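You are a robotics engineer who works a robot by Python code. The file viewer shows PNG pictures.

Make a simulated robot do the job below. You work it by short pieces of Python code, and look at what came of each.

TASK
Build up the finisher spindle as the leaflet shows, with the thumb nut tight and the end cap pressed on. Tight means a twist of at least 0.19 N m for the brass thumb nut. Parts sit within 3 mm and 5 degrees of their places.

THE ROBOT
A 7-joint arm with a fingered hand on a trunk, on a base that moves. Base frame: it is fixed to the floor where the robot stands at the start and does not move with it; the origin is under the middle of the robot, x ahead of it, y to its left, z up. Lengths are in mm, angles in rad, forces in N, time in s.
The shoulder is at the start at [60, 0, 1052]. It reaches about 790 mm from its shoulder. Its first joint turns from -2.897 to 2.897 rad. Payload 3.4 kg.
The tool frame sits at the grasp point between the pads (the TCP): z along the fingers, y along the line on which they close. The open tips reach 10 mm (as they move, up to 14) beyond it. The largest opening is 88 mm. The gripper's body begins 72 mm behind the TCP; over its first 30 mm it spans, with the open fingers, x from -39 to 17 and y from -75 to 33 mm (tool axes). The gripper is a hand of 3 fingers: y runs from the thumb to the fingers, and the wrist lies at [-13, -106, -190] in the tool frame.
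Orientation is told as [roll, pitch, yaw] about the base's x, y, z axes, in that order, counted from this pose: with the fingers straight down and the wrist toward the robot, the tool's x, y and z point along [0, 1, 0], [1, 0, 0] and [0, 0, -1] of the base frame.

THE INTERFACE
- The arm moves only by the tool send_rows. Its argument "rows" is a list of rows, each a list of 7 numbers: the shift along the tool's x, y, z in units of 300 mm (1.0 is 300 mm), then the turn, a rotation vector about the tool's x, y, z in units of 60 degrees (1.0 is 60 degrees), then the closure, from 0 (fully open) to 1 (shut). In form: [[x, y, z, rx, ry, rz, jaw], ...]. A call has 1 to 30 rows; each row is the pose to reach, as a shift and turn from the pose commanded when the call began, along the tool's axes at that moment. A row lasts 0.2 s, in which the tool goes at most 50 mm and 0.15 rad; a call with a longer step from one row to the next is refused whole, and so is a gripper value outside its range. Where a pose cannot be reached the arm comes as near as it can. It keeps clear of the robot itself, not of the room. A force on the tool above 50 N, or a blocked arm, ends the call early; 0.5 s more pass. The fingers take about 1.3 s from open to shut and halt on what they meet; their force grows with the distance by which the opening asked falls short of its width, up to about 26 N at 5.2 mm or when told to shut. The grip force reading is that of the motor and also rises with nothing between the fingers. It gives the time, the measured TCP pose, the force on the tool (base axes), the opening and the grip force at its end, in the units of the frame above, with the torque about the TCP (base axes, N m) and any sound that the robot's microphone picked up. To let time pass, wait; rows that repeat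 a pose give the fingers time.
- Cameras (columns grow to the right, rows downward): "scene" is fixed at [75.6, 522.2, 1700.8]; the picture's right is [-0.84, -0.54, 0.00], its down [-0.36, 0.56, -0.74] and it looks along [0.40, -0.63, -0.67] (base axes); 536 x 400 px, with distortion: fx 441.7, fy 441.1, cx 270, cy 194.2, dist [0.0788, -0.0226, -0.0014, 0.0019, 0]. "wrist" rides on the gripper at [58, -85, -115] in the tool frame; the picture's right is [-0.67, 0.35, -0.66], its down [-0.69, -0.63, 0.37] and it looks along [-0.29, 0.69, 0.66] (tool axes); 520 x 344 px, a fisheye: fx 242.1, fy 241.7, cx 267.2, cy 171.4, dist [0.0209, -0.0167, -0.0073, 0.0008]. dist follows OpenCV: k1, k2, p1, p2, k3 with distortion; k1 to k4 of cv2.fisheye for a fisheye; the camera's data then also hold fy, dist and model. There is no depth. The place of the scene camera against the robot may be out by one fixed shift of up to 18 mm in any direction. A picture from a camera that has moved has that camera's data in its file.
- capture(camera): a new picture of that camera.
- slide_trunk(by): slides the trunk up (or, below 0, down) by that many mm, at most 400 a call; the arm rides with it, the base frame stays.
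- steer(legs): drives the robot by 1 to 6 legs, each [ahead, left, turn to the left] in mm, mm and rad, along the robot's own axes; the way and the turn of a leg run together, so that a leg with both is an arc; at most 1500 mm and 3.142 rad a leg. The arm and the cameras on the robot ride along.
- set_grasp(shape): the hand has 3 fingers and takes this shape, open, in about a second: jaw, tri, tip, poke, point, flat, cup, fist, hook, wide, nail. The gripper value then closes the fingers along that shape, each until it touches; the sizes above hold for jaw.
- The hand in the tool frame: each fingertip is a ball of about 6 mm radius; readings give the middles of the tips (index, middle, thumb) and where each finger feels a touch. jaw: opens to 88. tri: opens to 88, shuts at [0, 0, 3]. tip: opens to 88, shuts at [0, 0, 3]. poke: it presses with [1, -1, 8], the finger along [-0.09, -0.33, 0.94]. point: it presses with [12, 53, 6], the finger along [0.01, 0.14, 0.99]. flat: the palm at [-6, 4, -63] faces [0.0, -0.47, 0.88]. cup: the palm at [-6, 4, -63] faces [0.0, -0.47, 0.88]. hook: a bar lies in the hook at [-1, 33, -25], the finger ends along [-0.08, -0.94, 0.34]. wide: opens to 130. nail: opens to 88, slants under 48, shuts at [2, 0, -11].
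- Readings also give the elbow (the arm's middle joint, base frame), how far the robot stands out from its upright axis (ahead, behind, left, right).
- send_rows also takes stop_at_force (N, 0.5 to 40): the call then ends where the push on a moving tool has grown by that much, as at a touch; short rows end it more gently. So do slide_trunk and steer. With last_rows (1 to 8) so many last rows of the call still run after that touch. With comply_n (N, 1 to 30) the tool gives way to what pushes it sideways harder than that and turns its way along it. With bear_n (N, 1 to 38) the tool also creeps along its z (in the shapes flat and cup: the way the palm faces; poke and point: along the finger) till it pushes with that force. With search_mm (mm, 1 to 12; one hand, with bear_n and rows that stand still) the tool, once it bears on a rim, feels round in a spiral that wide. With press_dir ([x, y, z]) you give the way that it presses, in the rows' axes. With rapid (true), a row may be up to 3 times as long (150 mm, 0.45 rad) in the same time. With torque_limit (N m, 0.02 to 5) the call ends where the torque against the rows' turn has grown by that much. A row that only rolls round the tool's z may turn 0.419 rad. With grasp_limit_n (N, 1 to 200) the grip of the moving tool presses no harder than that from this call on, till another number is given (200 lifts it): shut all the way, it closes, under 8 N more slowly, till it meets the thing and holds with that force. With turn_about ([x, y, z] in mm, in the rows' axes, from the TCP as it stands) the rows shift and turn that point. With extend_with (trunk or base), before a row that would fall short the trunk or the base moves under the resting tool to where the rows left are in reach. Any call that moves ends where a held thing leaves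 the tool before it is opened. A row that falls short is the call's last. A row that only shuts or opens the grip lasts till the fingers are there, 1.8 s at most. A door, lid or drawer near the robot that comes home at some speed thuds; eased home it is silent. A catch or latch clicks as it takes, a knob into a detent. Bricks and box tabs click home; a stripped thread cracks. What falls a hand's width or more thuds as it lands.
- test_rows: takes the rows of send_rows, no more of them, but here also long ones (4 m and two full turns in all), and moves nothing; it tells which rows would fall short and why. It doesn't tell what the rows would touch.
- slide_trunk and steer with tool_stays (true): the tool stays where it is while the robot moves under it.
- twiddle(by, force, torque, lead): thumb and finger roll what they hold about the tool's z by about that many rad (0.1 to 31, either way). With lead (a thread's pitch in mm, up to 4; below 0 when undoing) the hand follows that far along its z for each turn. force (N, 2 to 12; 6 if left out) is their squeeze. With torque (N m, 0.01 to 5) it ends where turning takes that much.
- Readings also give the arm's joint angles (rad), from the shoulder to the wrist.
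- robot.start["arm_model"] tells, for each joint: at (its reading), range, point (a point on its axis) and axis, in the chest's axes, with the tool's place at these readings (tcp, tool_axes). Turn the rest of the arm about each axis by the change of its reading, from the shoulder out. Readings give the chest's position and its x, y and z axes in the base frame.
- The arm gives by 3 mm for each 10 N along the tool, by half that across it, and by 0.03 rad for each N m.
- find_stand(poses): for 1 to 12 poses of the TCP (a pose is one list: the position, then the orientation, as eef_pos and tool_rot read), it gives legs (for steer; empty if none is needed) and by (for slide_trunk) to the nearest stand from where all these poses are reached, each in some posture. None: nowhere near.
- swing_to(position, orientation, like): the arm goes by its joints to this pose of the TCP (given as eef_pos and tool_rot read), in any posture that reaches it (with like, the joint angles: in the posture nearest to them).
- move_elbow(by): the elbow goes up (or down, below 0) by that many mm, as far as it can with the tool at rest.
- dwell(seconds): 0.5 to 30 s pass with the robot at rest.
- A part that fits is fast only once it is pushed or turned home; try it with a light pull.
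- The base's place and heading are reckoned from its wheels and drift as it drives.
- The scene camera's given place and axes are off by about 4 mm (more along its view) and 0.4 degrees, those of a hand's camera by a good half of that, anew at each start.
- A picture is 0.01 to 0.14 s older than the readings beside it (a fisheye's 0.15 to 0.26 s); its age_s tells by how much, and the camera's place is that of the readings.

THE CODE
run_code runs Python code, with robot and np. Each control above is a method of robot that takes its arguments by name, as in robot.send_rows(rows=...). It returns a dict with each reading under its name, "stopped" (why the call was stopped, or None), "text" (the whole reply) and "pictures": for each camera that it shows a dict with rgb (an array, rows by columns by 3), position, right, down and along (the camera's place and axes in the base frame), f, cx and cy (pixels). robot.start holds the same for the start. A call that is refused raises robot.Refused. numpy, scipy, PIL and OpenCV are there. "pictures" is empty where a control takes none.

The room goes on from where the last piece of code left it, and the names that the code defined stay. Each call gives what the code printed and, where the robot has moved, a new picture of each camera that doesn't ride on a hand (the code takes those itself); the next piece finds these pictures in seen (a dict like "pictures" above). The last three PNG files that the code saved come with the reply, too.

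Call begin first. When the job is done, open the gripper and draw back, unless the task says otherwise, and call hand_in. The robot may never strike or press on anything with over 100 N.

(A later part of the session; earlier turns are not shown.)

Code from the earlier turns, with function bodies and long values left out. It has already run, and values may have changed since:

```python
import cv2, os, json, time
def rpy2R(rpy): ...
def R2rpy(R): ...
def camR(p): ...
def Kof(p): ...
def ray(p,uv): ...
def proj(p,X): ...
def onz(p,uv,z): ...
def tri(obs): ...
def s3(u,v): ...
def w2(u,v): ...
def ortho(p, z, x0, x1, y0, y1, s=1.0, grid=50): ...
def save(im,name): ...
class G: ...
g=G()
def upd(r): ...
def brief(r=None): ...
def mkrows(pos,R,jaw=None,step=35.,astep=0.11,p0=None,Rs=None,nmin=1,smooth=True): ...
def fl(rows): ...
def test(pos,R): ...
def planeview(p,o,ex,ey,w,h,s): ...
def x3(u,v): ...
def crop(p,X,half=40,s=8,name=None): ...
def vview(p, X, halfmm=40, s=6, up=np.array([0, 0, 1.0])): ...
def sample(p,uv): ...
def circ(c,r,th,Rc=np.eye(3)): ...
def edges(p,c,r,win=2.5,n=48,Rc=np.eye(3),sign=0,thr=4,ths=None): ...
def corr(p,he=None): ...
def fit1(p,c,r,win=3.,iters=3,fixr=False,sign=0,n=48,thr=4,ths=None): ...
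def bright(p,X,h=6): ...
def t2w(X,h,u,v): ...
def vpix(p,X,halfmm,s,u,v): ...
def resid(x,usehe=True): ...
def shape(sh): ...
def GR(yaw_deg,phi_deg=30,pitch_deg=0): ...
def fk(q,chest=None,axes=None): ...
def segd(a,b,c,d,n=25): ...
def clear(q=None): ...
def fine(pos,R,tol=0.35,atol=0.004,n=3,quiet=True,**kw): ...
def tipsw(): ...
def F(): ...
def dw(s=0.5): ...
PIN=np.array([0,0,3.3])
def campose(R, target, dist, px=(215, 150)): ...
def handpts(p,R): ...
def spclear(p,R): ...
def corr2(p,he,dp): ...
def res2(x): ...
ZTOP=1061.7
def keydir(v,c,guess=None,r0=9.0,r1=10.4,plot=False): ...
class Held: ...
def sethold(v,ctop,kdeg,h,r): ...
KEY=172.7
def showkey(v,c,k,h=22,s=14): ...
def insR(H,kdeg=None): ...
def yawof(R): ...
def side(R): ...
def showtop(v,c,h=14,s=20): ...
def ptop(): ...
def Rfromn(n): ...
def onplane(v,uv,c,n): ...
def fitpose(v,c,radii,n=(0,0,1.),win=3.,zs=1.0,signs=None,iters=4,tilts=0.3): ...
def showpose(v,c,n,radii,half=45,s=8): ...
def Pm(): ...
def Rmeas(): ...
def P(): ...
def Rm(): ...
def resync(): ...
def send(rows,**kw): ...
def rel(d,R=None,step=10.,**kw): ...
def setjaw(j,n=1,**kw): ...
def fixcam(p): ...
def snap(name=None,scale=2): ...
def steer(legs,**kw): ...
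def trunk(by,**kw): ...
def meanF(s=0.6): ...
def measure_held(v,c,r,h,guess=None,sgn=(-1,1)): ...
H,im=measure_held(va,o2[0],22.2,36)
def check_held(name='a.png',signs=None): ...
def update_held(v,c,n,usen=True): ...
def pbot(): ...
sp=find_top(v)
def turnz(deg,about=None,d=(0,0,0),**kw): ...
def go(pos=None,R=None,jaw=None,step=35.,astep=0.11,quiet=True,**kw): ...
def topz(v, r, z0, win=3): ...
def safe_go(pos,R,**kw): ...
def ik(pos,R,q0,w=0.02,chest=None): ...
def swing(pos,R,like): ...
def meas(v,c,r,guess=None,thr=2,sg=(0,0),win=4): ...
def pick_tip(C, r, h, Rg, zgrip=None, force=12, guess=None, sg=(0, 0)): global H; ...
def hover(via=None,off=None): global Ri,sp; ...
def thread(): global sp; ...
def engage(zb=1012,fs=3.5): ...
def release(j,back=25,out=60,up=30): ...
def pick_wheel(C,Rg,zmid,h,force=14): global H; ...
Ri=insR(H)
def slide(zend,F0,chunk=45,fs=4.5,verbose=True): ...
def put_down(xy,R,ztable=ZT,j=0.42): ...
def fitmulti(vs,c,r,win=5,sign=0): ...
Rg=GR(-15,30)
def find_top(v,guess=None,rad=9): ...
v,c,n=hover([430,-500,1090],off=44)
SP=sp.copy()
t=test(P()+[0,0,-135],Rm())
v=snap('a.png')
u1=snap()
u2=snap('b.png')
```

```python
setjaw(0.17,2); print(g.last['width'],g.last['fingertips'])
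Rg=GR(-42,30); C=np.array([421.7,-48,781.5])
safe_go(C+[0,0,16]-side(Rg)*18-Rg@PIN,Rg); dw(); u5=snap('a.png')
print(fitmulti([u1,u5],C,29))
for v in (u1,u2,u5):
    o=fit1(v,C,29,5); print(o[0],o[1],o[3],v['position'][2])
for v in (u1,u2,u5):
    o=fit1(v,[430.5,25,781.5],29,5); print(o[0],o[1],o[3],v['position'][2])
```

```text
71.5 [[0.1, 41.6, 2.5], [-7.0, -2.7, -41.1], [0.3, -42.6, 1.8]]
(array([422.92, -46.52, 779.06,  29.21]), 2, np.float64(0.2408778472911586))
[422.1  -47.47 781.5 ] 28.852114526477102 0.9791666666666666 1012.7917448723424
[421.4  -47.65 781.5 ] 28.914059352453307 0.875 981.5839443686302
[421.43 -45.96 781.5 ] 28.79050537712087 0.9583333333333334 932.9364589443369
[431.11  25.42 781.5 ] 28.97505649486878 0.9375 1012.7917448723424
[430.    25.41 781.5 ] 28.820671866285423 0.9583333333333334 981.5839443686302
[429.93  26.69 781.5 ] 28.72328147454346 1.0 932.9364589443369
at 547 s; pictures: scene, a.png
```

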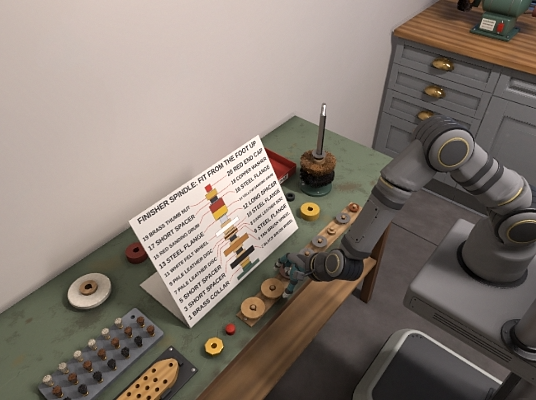

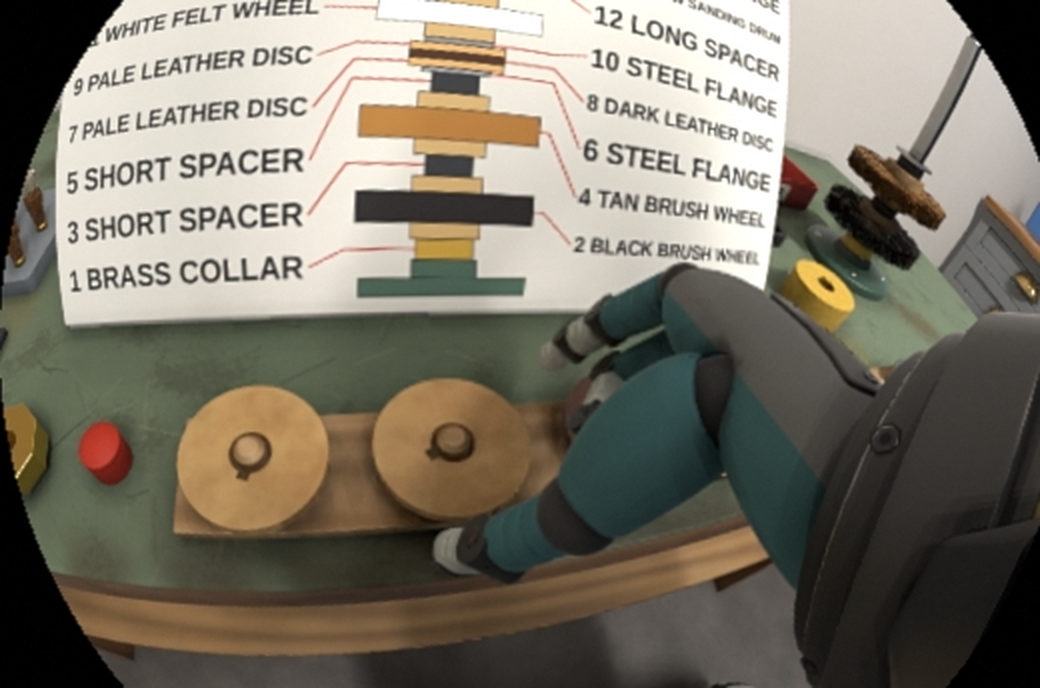

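```python
v,c,n=pick_tip([421.9,-46.5,780.5],29,5,Rg,zgrip=777.5,force=10,guess=104); print(g.last['joint angles'],clear())
```

```text
rim [421.75 -46.61 780.5 ] 28.94 0.79 bore [421.73 -46.57] 8.25 0.88 key [111.0, 26.0, 62.0]
  rim [421.71 -46.55 780.5 ] 29.03 0.9 bore [421.77 -46.49] 8.24 0.9 key [110.0, 26.0, 63.0]
  off [0.01 0.12 0.  ]
t 552.8 pos [420.7, -48.2, 780.8] rot [0.524, 0.002, -0.733] F [0.0, 0.3, 0.3] T [0.0, -0.04, 0.01] w 53.1 gf 10.4 stop None
   [[0.1, 33.0, 3.1], [-6.4, -3.3, -48.4], [-0.1, -32.5, 2.7]] [[0.1, 29.1, 2.7], None, [0.6, -28.0, 1.6]]
  rim [422.11 -47.59 780.5 ] 29.01 0.79 bore [422.09 -47.47] 8.23 0.92 key [111.5, 25.0, 50.0]
held top [1.12 0.86 0.56] up [ 0.5  -0.   -0.87] key [ 0.39 -0.89  0.22]
   53.1 [[0.8, 29.0, 3.0], None, [-0.6, -28.0, 2.8]]
shift [ 0.05 -0.08 -0.35] tilt deg [-0.59  0.01] was [ 0.   -0.03] inl 0.84
[-0.59, 0.775, 0.353, 1.88, 1.381, -0.801, -0.03] {'fore': 442, 'wr': 454, 'elbow': array([ 177., -225., 1206.]), 'wrist': array([272., -57., 960.])}
at 555 s; pictures: scene, b.png, a.png
```

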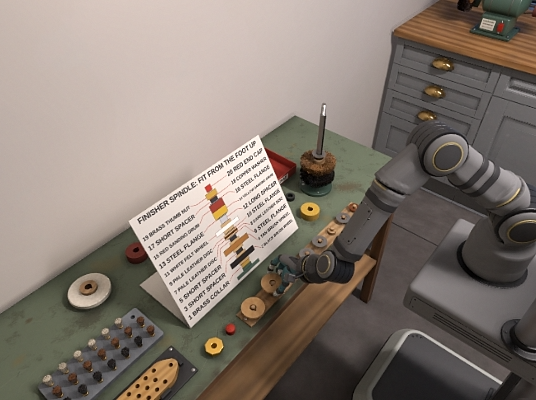

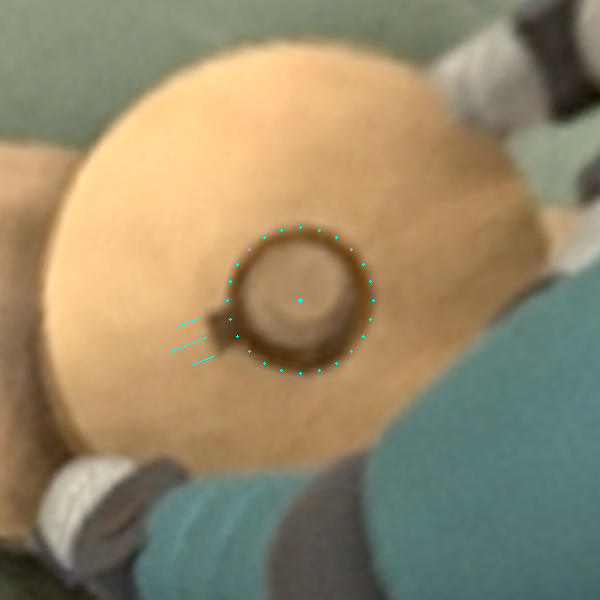

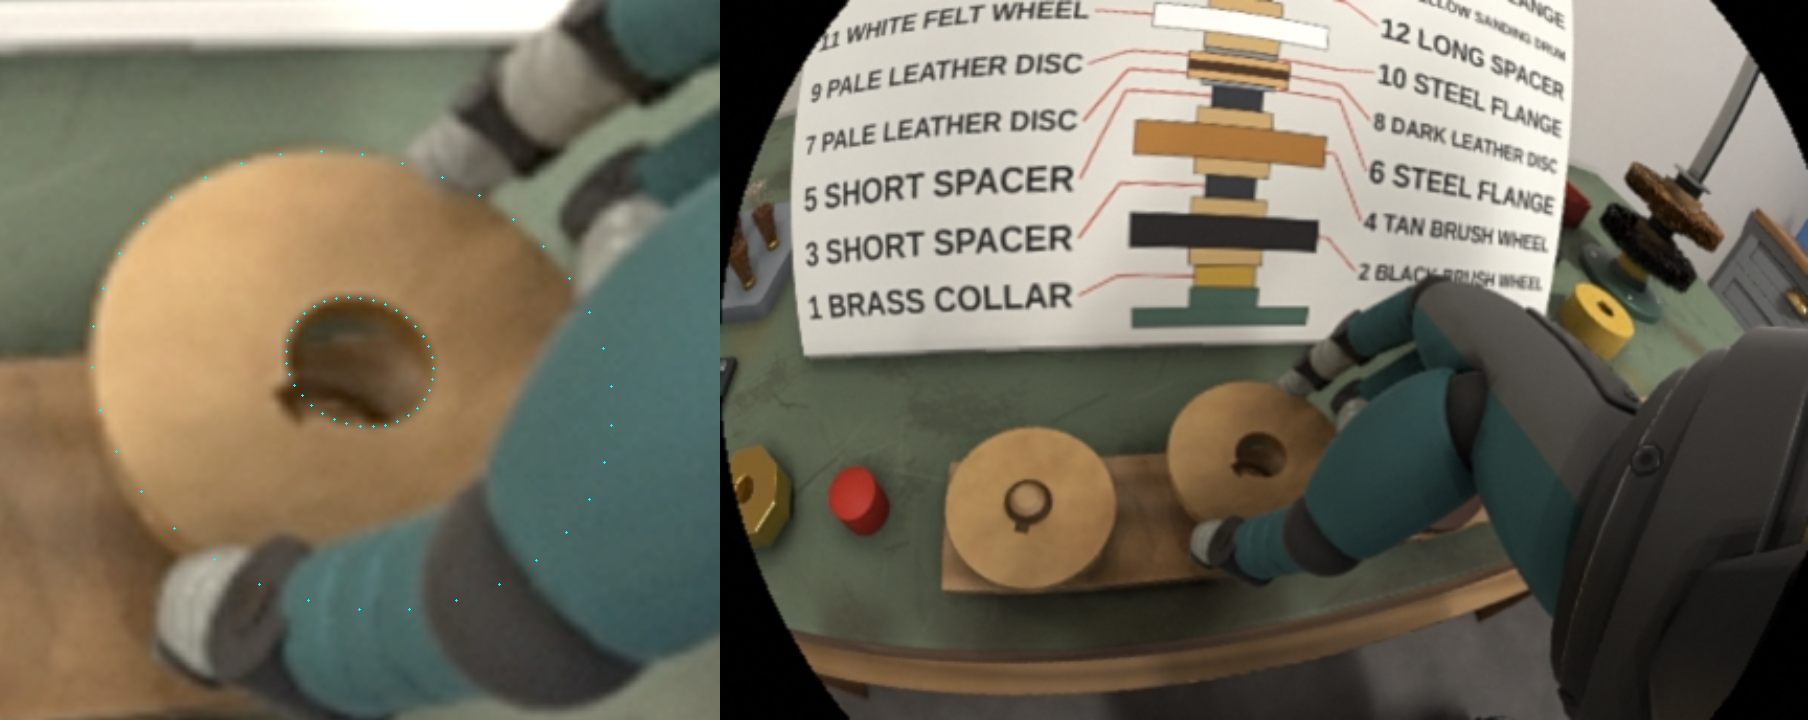

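```python
update_held(v,c,n,False)
safe_go([400,-120,860],Rg); trunk(55)
def direct(via):
    global Ri,sp
    Ri=insR(H); print('insert yaw',round(yawof(Ri),1)); sp=SP.copy()
    for p_ in via: safe_go(p_,Ri)
    safe_go(np.r_[SP,ZTOP+H.h+14]-Ri@H.top,Ri); dw(); print(g.last['joint angles'])
    v,c,n=check_held(None); return v,c,n
v,c,n=direct([[410,-350,950],[440,-470,1095]]); update_held(v,c,n,False)
if thread() and engage(1014):
    t=test(P()+[0,0,-130],Rm()); assert t.startswith('every'),t
    print(slide(890.6+5-3,np.array([0,0,-0.2]),fs=3.5)); print(ptop(),clear(),g.last['touch']); vs=snap('c.png')
```

```text
trunk [-570.0, 20.0] None
insert yaw 19.3
[0.857, 1.312, 1.632, 0.777, -0.726, 1.398, -0.309]
shift [ 0.19 -1.09 -0.28] tilt deg [-0.35 -0.43] was [-0.09  0.11] inl 0.82
on thread: part moved [ 0.07 -0.04 -0.02] inl 0.72 spindle-part [-1.   -0.07] 1.0 key [174.5, 29.0, 123.0]
engage [-0.8 -0.4 -0.3] [ 526.68 -468.85 1014.06]
 z 974.2 F [-0.2  0.4 -0.1] w 51.8 
 z 929.2 F [0.1 0.  0.2] w 51.7 
 z 906.8 F [ 0.5 -1.1  0.5] w 51.7 
  [stop] [527.0, -470.4, 896.6] [-0.1, 0.1, 1.9] stopped in row 10: the force on the tool changed by as much as was asked; t
 z 896.0 F [-0.2  1.   1.2] w 50.2 stop
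  [stop] [527.0, -470.4, 896.1] [-0.1, 0.3, 2.9] stopped in row 3: the force on the tool changed by as much as was asked; th
 z 895.5 F [-0.1  1.2  3.5] w 50.6 stop
stop
[ 527.25 -469.18  895.52] {'fore': 151, 'wr': 102, 'elbow': array([ 158., -540., 1079.]), 'wrist': array([ 462., -606., 1054.])} [[0.4, 28.3, 2.4], None, [-0.9, -28.5, 1.5]]
at 587 s; pictures: scene, a.png, b.png, c.png
```

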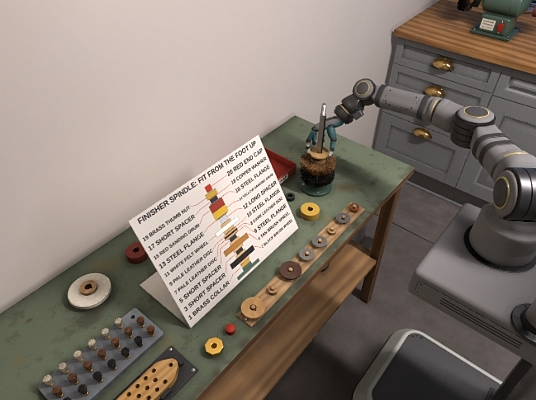

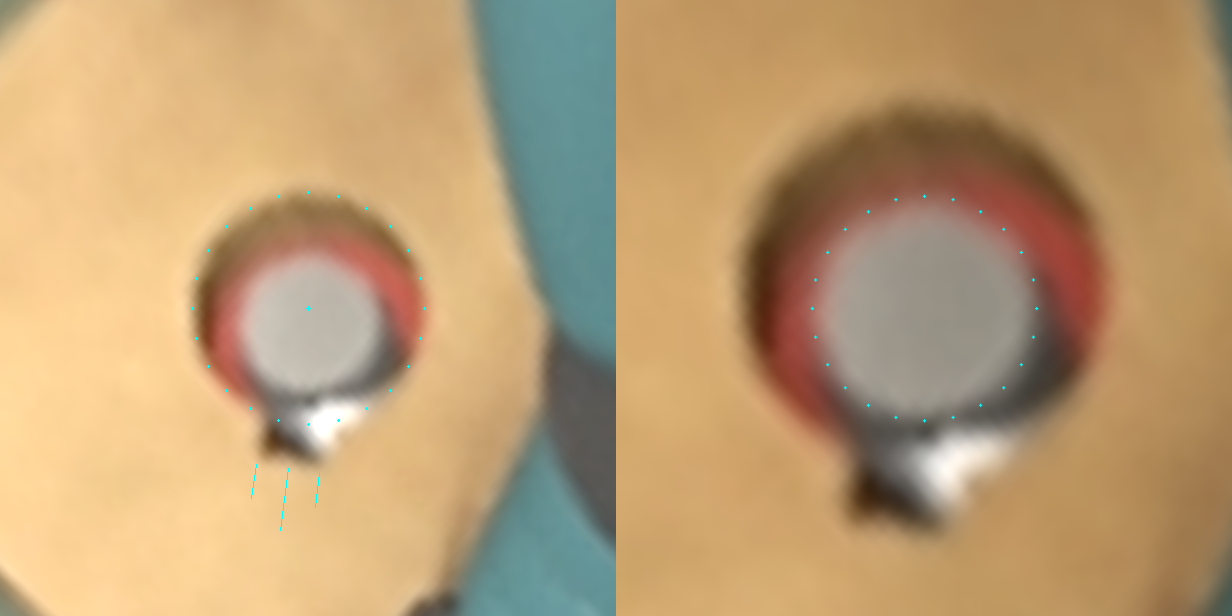

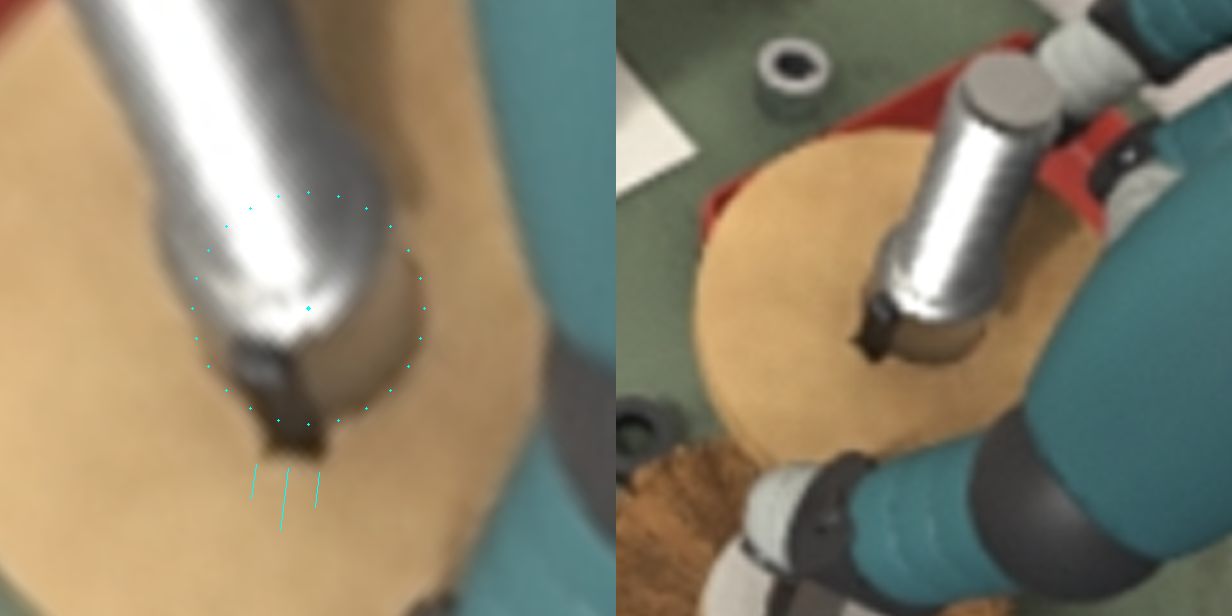

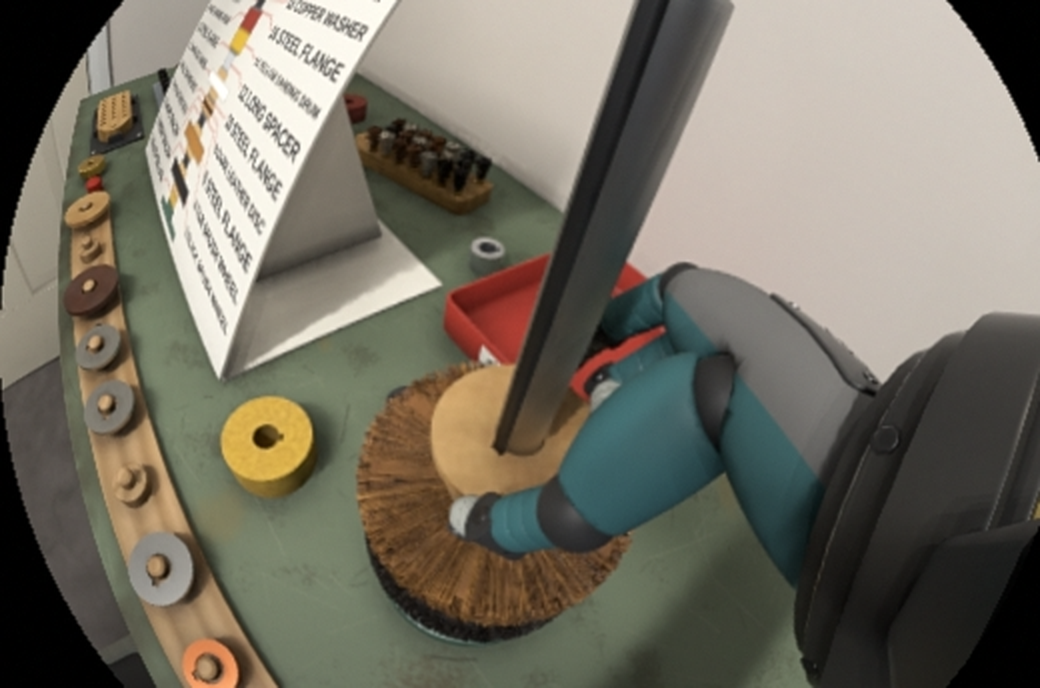

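```python
g.stack.append(('pale',895.6))
def release2(j):
    setjaw(j,2); print('open',g.last['width'],g.last.get('touch'))
    rel(-Rm()[:,2]*22,step=8,stop_at_force=5); rel(-side(Rm())*35+[-10,0,5],step=20); dw(); v=snap('c.png')
    y_=Rm()[:,1].copy(); y_[2]=0; rel(-y_*110,step=30); return v
v=release2(0.17); print(topz(v,29,896))
Rg=GR(-58,30)
safe_go([400,-350,930],GR(-15,30)); safe_go([405,-140,850],Rg); print(g.last['joint angles'])
v,c,n=pick_tip([412.7,-119.7,780.5],29,5,Rg,zgrip=777.5,force=10,guess=100); print(g.last['joint angles'],clear())
```

```text
open 72.2 None
(array([ 526.68, -468.5 ,  897.33]), np.float64(0.8823529411764706))
[-0.346, 0.731, 0.513, 2.073, 1.388, -0.986, 0.133]
  rim [ 413.41 -121.72  780.5 ] 28.87 0.85 bore [ 412.6 -122.6] 7.22 0.81 key [103.5, 25.0, 8.0]
  rim [ 412.91 -121.04  780.5 ] 28.73 0.88 bore [ 412.32 -120.5 ] 7.84 0.73 key [114.5, 35.0, 2.0]
  off [-0.26  1.38  0.  ]
t 604.6 pos [412.1, -120.3, 779.7] rot [0.521, -0.003, -1.013] F [0.9, -0.1, 0.3] T [-0.03, 0.0, -0.01] w 52.0 gf 9.8 stop None
   [[0.8, 31.1, 3.9], [-7.6, -2.9, -47.7], [-0.3, -33.7, 3.0]] [[-0.2, 27.4, 4.5], None, [-0.2, -30.5, 3.1]]
  rim [ 412.55 -119.42  780.5 ] 28.8 0.9 bore [ 412.72 -119.65] 8.29 0.54 key [106.5, 33.0, 5.0]
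held top [ 1.93 -1.06  0.82] up [ 0.5   0.   -0.87] key [ 0.23 -0.96  0.13]
   52.0 [[-0.3, 27.8, 4.1], None, [0.1, -30.2, 3.7]]
shift [ 0.03 -0.05 -0.32] tilt deg [ 0.39 -0.31] was [ 0.03 -0.01] inl 0.78
[-0.424, 0.927, 0.459, 1.934, 1.316, -1.014, 0.199] {'fore': 412, 'wr': 420, 'elbow': array([ 212., -246., 1223.]), 'wrist': array([266., -88., 959.])}
at 607 s; pictures: scene, c.png, b.png, a.png
```

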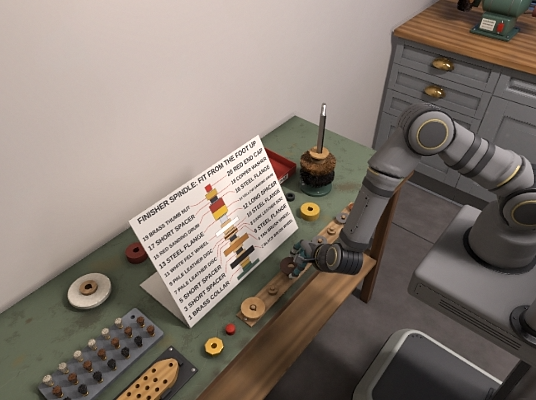

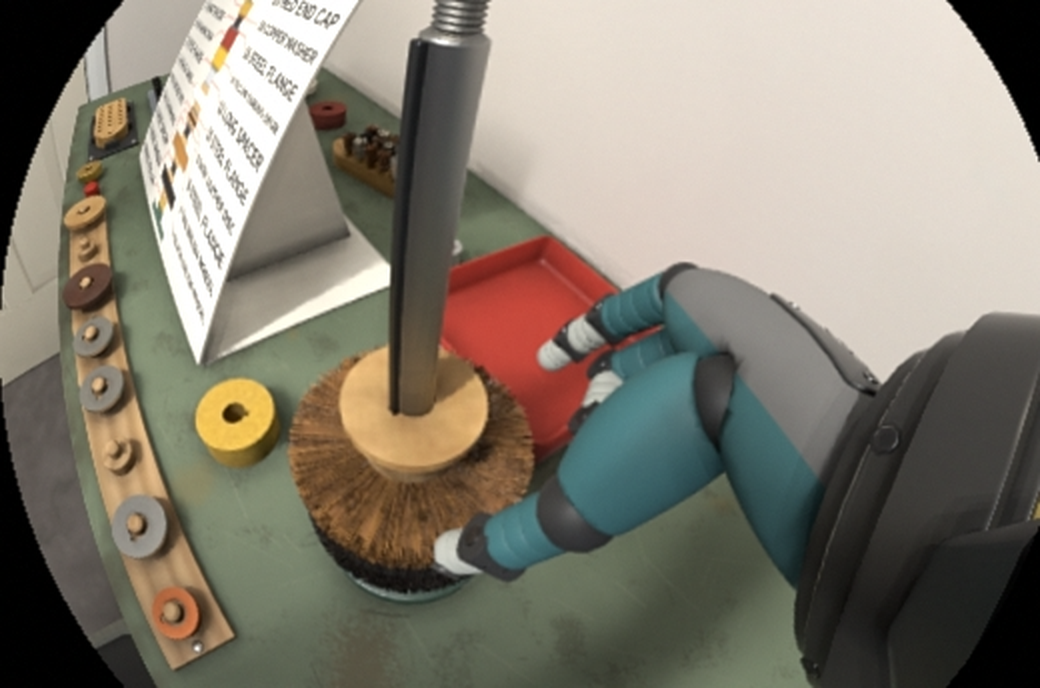

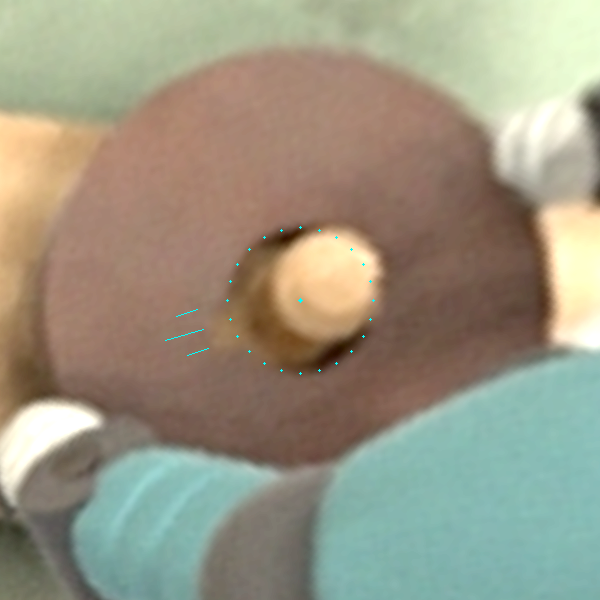

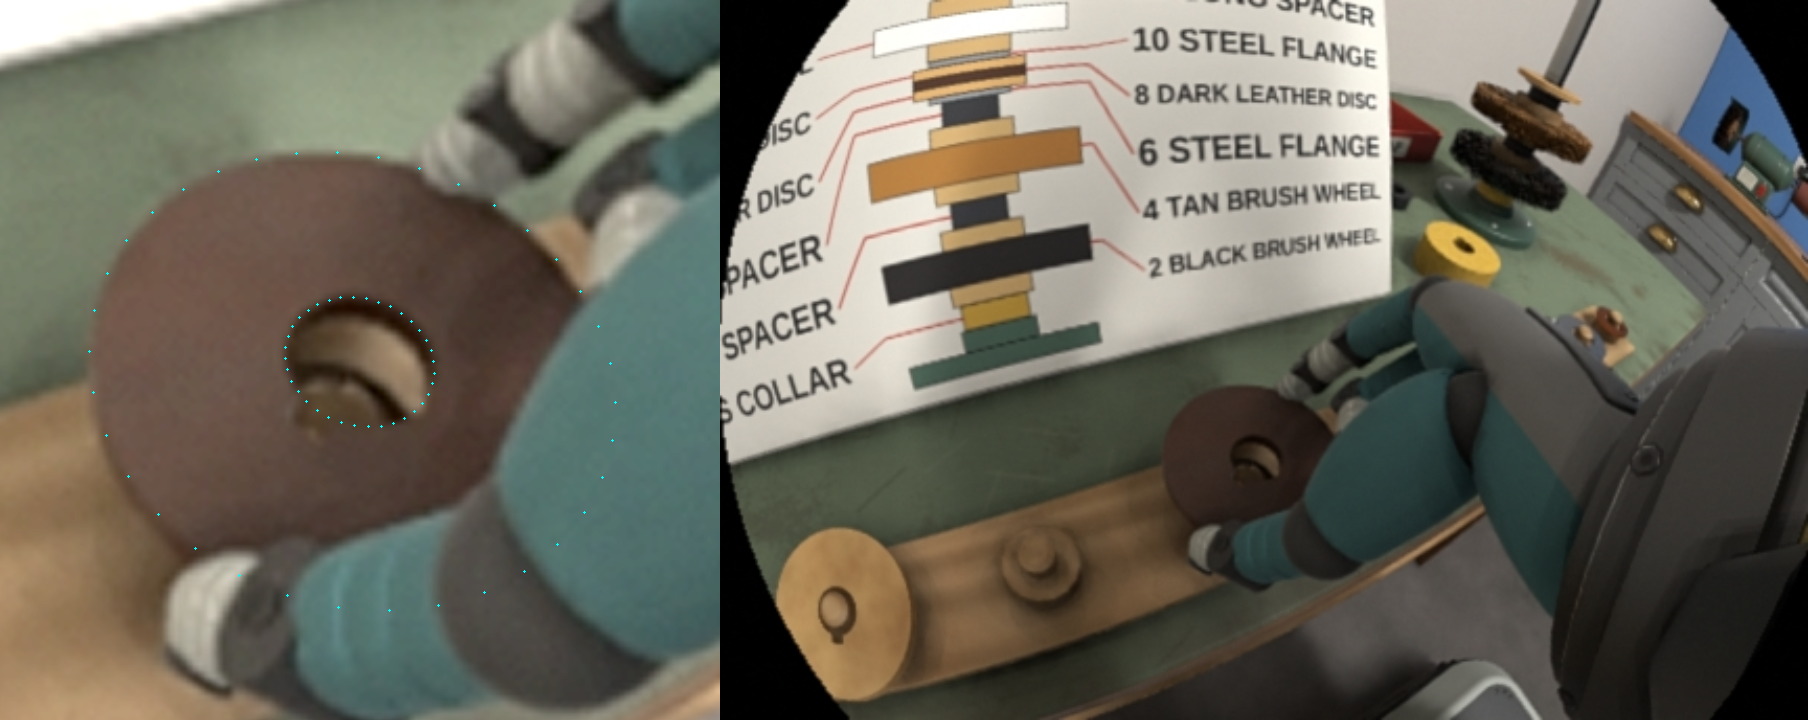

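```python
def rekey(name='b.png'):
    v,c,n=check_held(None); update_held(v,c,n,False); k0=Rm()@H.key; k0=np.degrees(np.arctan2(k0[1],k0[0]))
    kd=keydir(v,c,k0); print('key was',round(k0,1),'now',[float(a) for a in kd]); save(showkey(v,c,kd[0]),name)
    return v,c,kd[0]
def setkey(v,k): H.key=v['R'].T@np.array([np.cos(np.radians(k)),np.sin(np.radians(k)),0])
update_held(v,c,n,False)
safe_go([400,-160,860],Rg); safe_go([415,-300,900],GR(-15,30)); dw(); v,c,k=rekey()
```

```text
shift [-0.59  0.62  0.09] tilt deg [ 0.06 -0.17] was [ 0.07 -0.29] inl 0.64
key was 149.5 now [150.5, 27.0, 16.0]
at 611 s; pictures: scene, b.png
```

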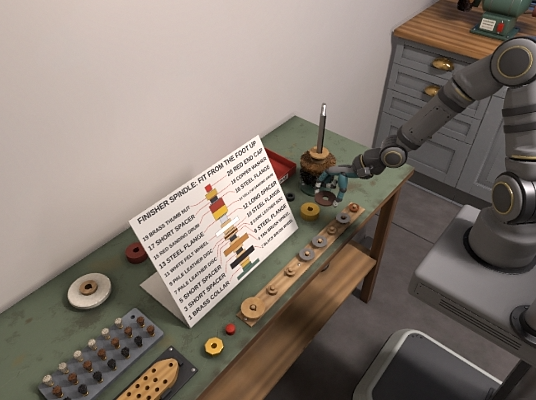

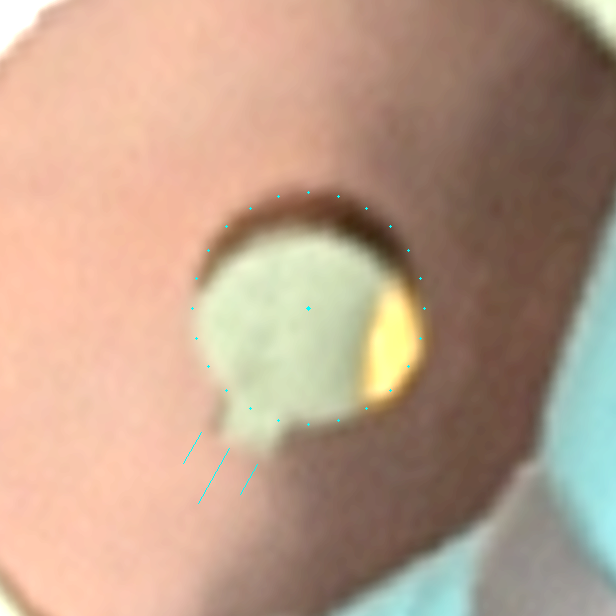

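```python
setkey(v,152)
v,c,n=direct([[420,-380,980],[440,-470,1095]]); update_held(v,c,n,False)
if thread() and engage(1014):
    t=test(P()+[0,0,-125],Rm()); assert t.startswith('every'),t
    print(slide(895.6+5-2,np.array([0,0,-0.2]),fs=3.0)); print(ptop(),clear(),g.last['touch']); vs=snap('c.png')
```

```text
insert yaw 5.7
[1.033, 1.229, 1.571, 1.073, -0.707, 1.14, -0.051]
shift [-0.48  1.06  0.98] tilt deg [ 0.65 -0.12] was [ 0.14 -0.06] inl 0.64
on thread: part moved [ 0.22 -0.27 -0.32] inl 0.57 spindle-part [1.   2.23] 1.0 key [175.5, 19.0, 182.0]
  [stop] [531.3, -472.0, 1034.5] [-1.9, -0.9, 2.1] stopped in row 6: the force on the tool changed by as much as was asked; th
engage [-1.9 -0.7  2.6] [ 528.52 -467.64 1030.17]
at 624 s; pictures: scene, a.png, b.png
```

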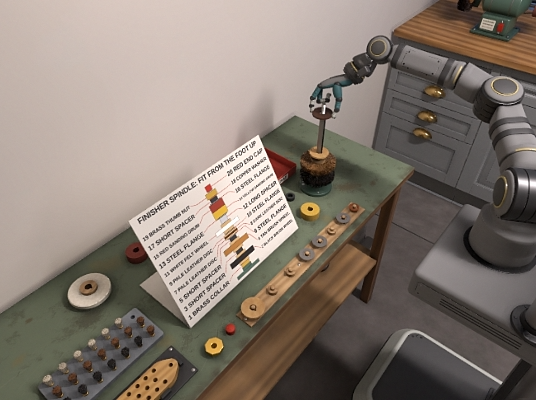

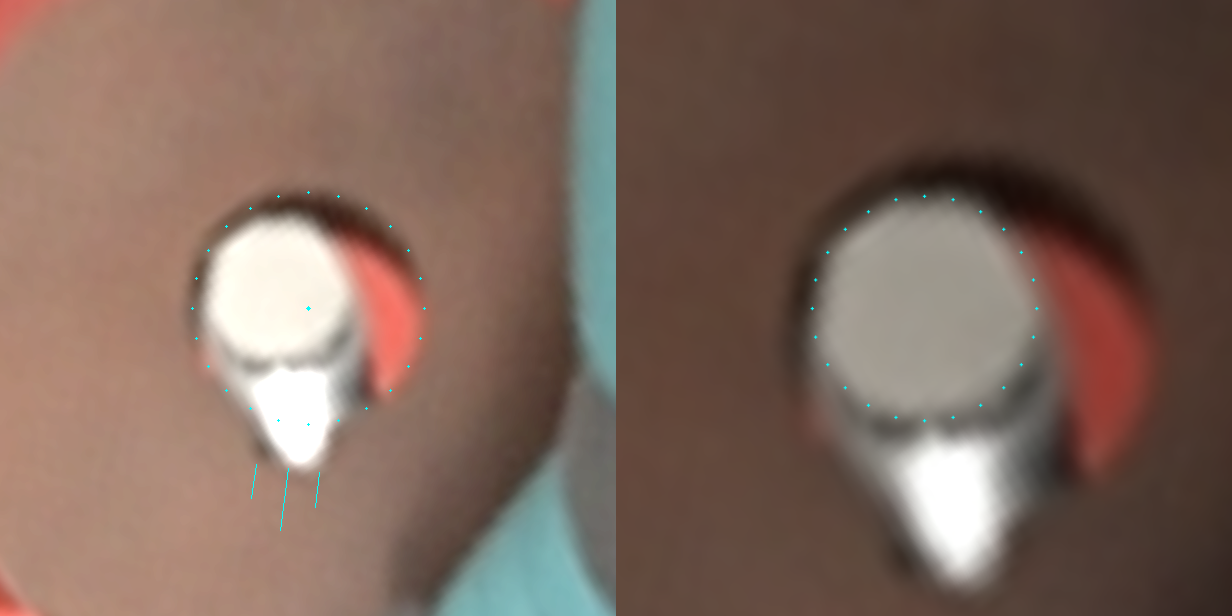

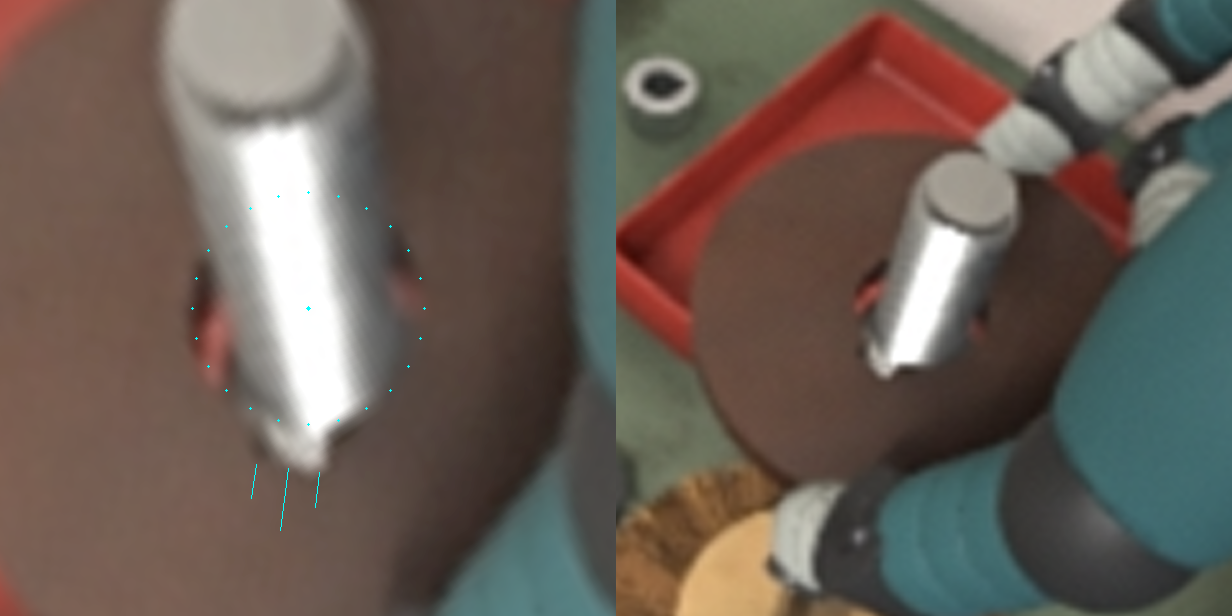

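```python
def engage(zb=1012,fs=3.5,tries=6):
    if pbot()[2]>1036: rel([0,0,1033-pbot()[2]],step=4,stop_at_force=fs)
    for k in range(tries):
        r=rel([0,0,zb-pbot()[2]],step=1.2,stop_at_force=fs); f=meanF(1.0); print('engage',f,pbot())
        if not r['stopped']: break
        if f[2]>1.0:
            lat=np.linalg.norm(f[:2])
            if lat<0.8: break
            rel(np.r_[f[:2]/lat*0.8,1.5])
    v=snap(); c=ptop(); save(np.hstack([showkey(v,c,KEY),cv2.resize(crop(v,c,60,6),(616,616))]),'b.png')
    return not r['stopped']
rel([-1.0,-0.7,1.5])
if engage(1014):
    t=test(P()+[0,0,-125],Rm()); assert t.startswith('every'),t
    print(slide(895.6+5-2,np.array([0,0,-0.2]),fs=3.0)); print(ptop(),clear(),g.last['touch']); vs=snap('c.png')
```

```text
[stop] [530.6, -471.3, 1032.4] [-1.5, -1.2, -0.6] stopped in row 5: the force on the tool changed by as much as was asked; th
engage [-2.1 -0.8 -0.7] [ 527.6  -468.31 1028.07]
engage [-1.4 -1.3  0. ] [ 527.76 -468.35 1014.18]
 z 974.3 F [-1.5 -1.4  1.3] w 52.6 
 z 929.7 F [-0.7 -1.1  0.6] w 53.1 
 z 912.6 F [-0.2 -0.5  0. ] w 53.1 
  [stop] [528.9, -472.1, 902.2] [0.2, 0.1, 1.3] stopped in row 10: the force on the tool changed by as much as was asked; t
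 z 902.9 F [-1.1 -0.3  1. ] w 51.9 stop
  [stop] [528.4, -472.7, 900.6] [-0.7, -1.1, 1.2] stopped in row 3: the force on the tool changed by as much as was asked; th
 z 901.3 F [-2.1 -0.8  0.4] w 50.1 stop
stop
[ 527.25 -469.38  901.27] {'fore': 150, 'wr': 102, 'elbow': array([ 127., -560., 1101.]), 'wrist': array([ 436., -588., 1059.])} [[1.1, 27.4, 2.5], None, [1.5, -29.6, 2.7]]
at 644 s; pictures: scene, b.png, c.png
```

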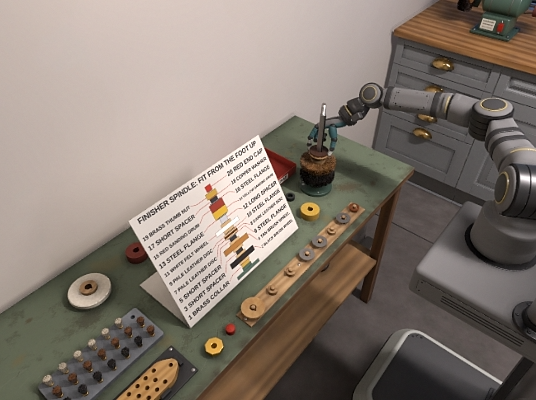

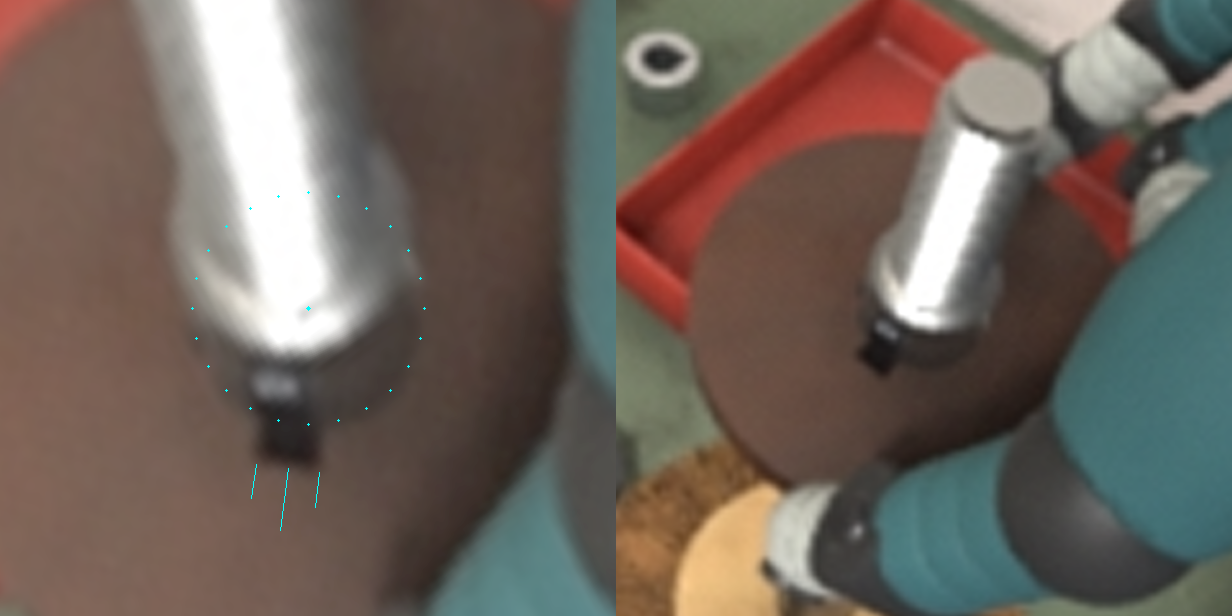

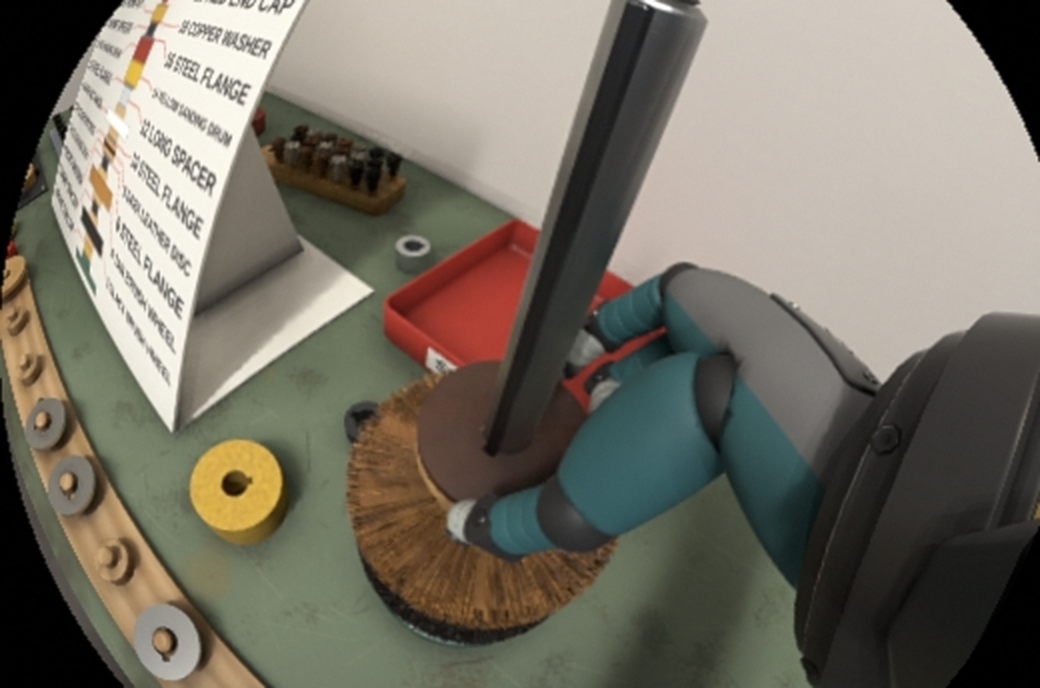

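```python
g.stack.append(('dark',900.7))
v=release2(0.17); print(topz(v,29,901))
Rg=GR(-12,30)
safe_go([400,-350,930],GR(-15,30)); safe_go([415,0,850],Rg); print(g.last['joint angles'])
v,c,n=pick_tip([430.3,26.3,780.5],29,5,Rg,zgrip=777.5,force=10,guess=162); print(g.last['joint angles'],clear())
```

```text
open 75.0 None
(array([ 525.29, -471.19,  904.79]), np.float64(0.5671641791044776))
[-0.557, 0.815, 0.298, 1.881, 0.789, -0.494, 0.068]
  rim [430.39  26.4  780.5 ] 28.94 0.88 bore [430.48  26.52] 8.24 0.92 key [162.0, 24.0, 86.0]
  rim [430.48  26.8  780.5 ] 28.93 0.81 bore [430.41  27.02] 8.16 0.81 key [162.0, 24.0, 80.0]
  off [0.09 0.68 0.  ]
t 662.2 pos [429.5, 23.9, 780.8] rot [0.521, 0.002, -0.205] F [0.3, -0.3, -0.9] T [-0.03, 0.02, -0.04] w 53.0 gf 10.2 stop None
   [[0.8, 31.4, 3.9], [-6.7, -2.5, -46.8], [0.2, -33.6, 2.9]] [[0.0, 28.3, 4.1], None, [0.1, -28.0, 2.9]]
  rim [430.19  27.37 780.5 ] 28.81 0.83 bore [429.9   27.01] 8.22 0.83 key [160.5, 25.0, 71.0]
held top [ 1.77 -0.39  1.1 ] up [ 0.5  -0.   -0.87] key [ 0.11 -0.99  0.07]
   53.3 [[-0.1, 27.6, 3.7], None, [-0.6, -28.4, 3.3]]
shift [-0.24 -0.18  0.25] tilt deg [-0.16 -1.51] was [-0.01  0.02] inl 0.83
[-0.611, 1.028, 0.276, 1.669, 0.785, -0.506, 0.052] {'fore': 432, 'wr': 466, 'elbow': array([ 206., -206., 1215.]), 'wrist': array([304., -56., 959.])}
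at 664 s; pictures: scene, c.png, b.png, a.png
```

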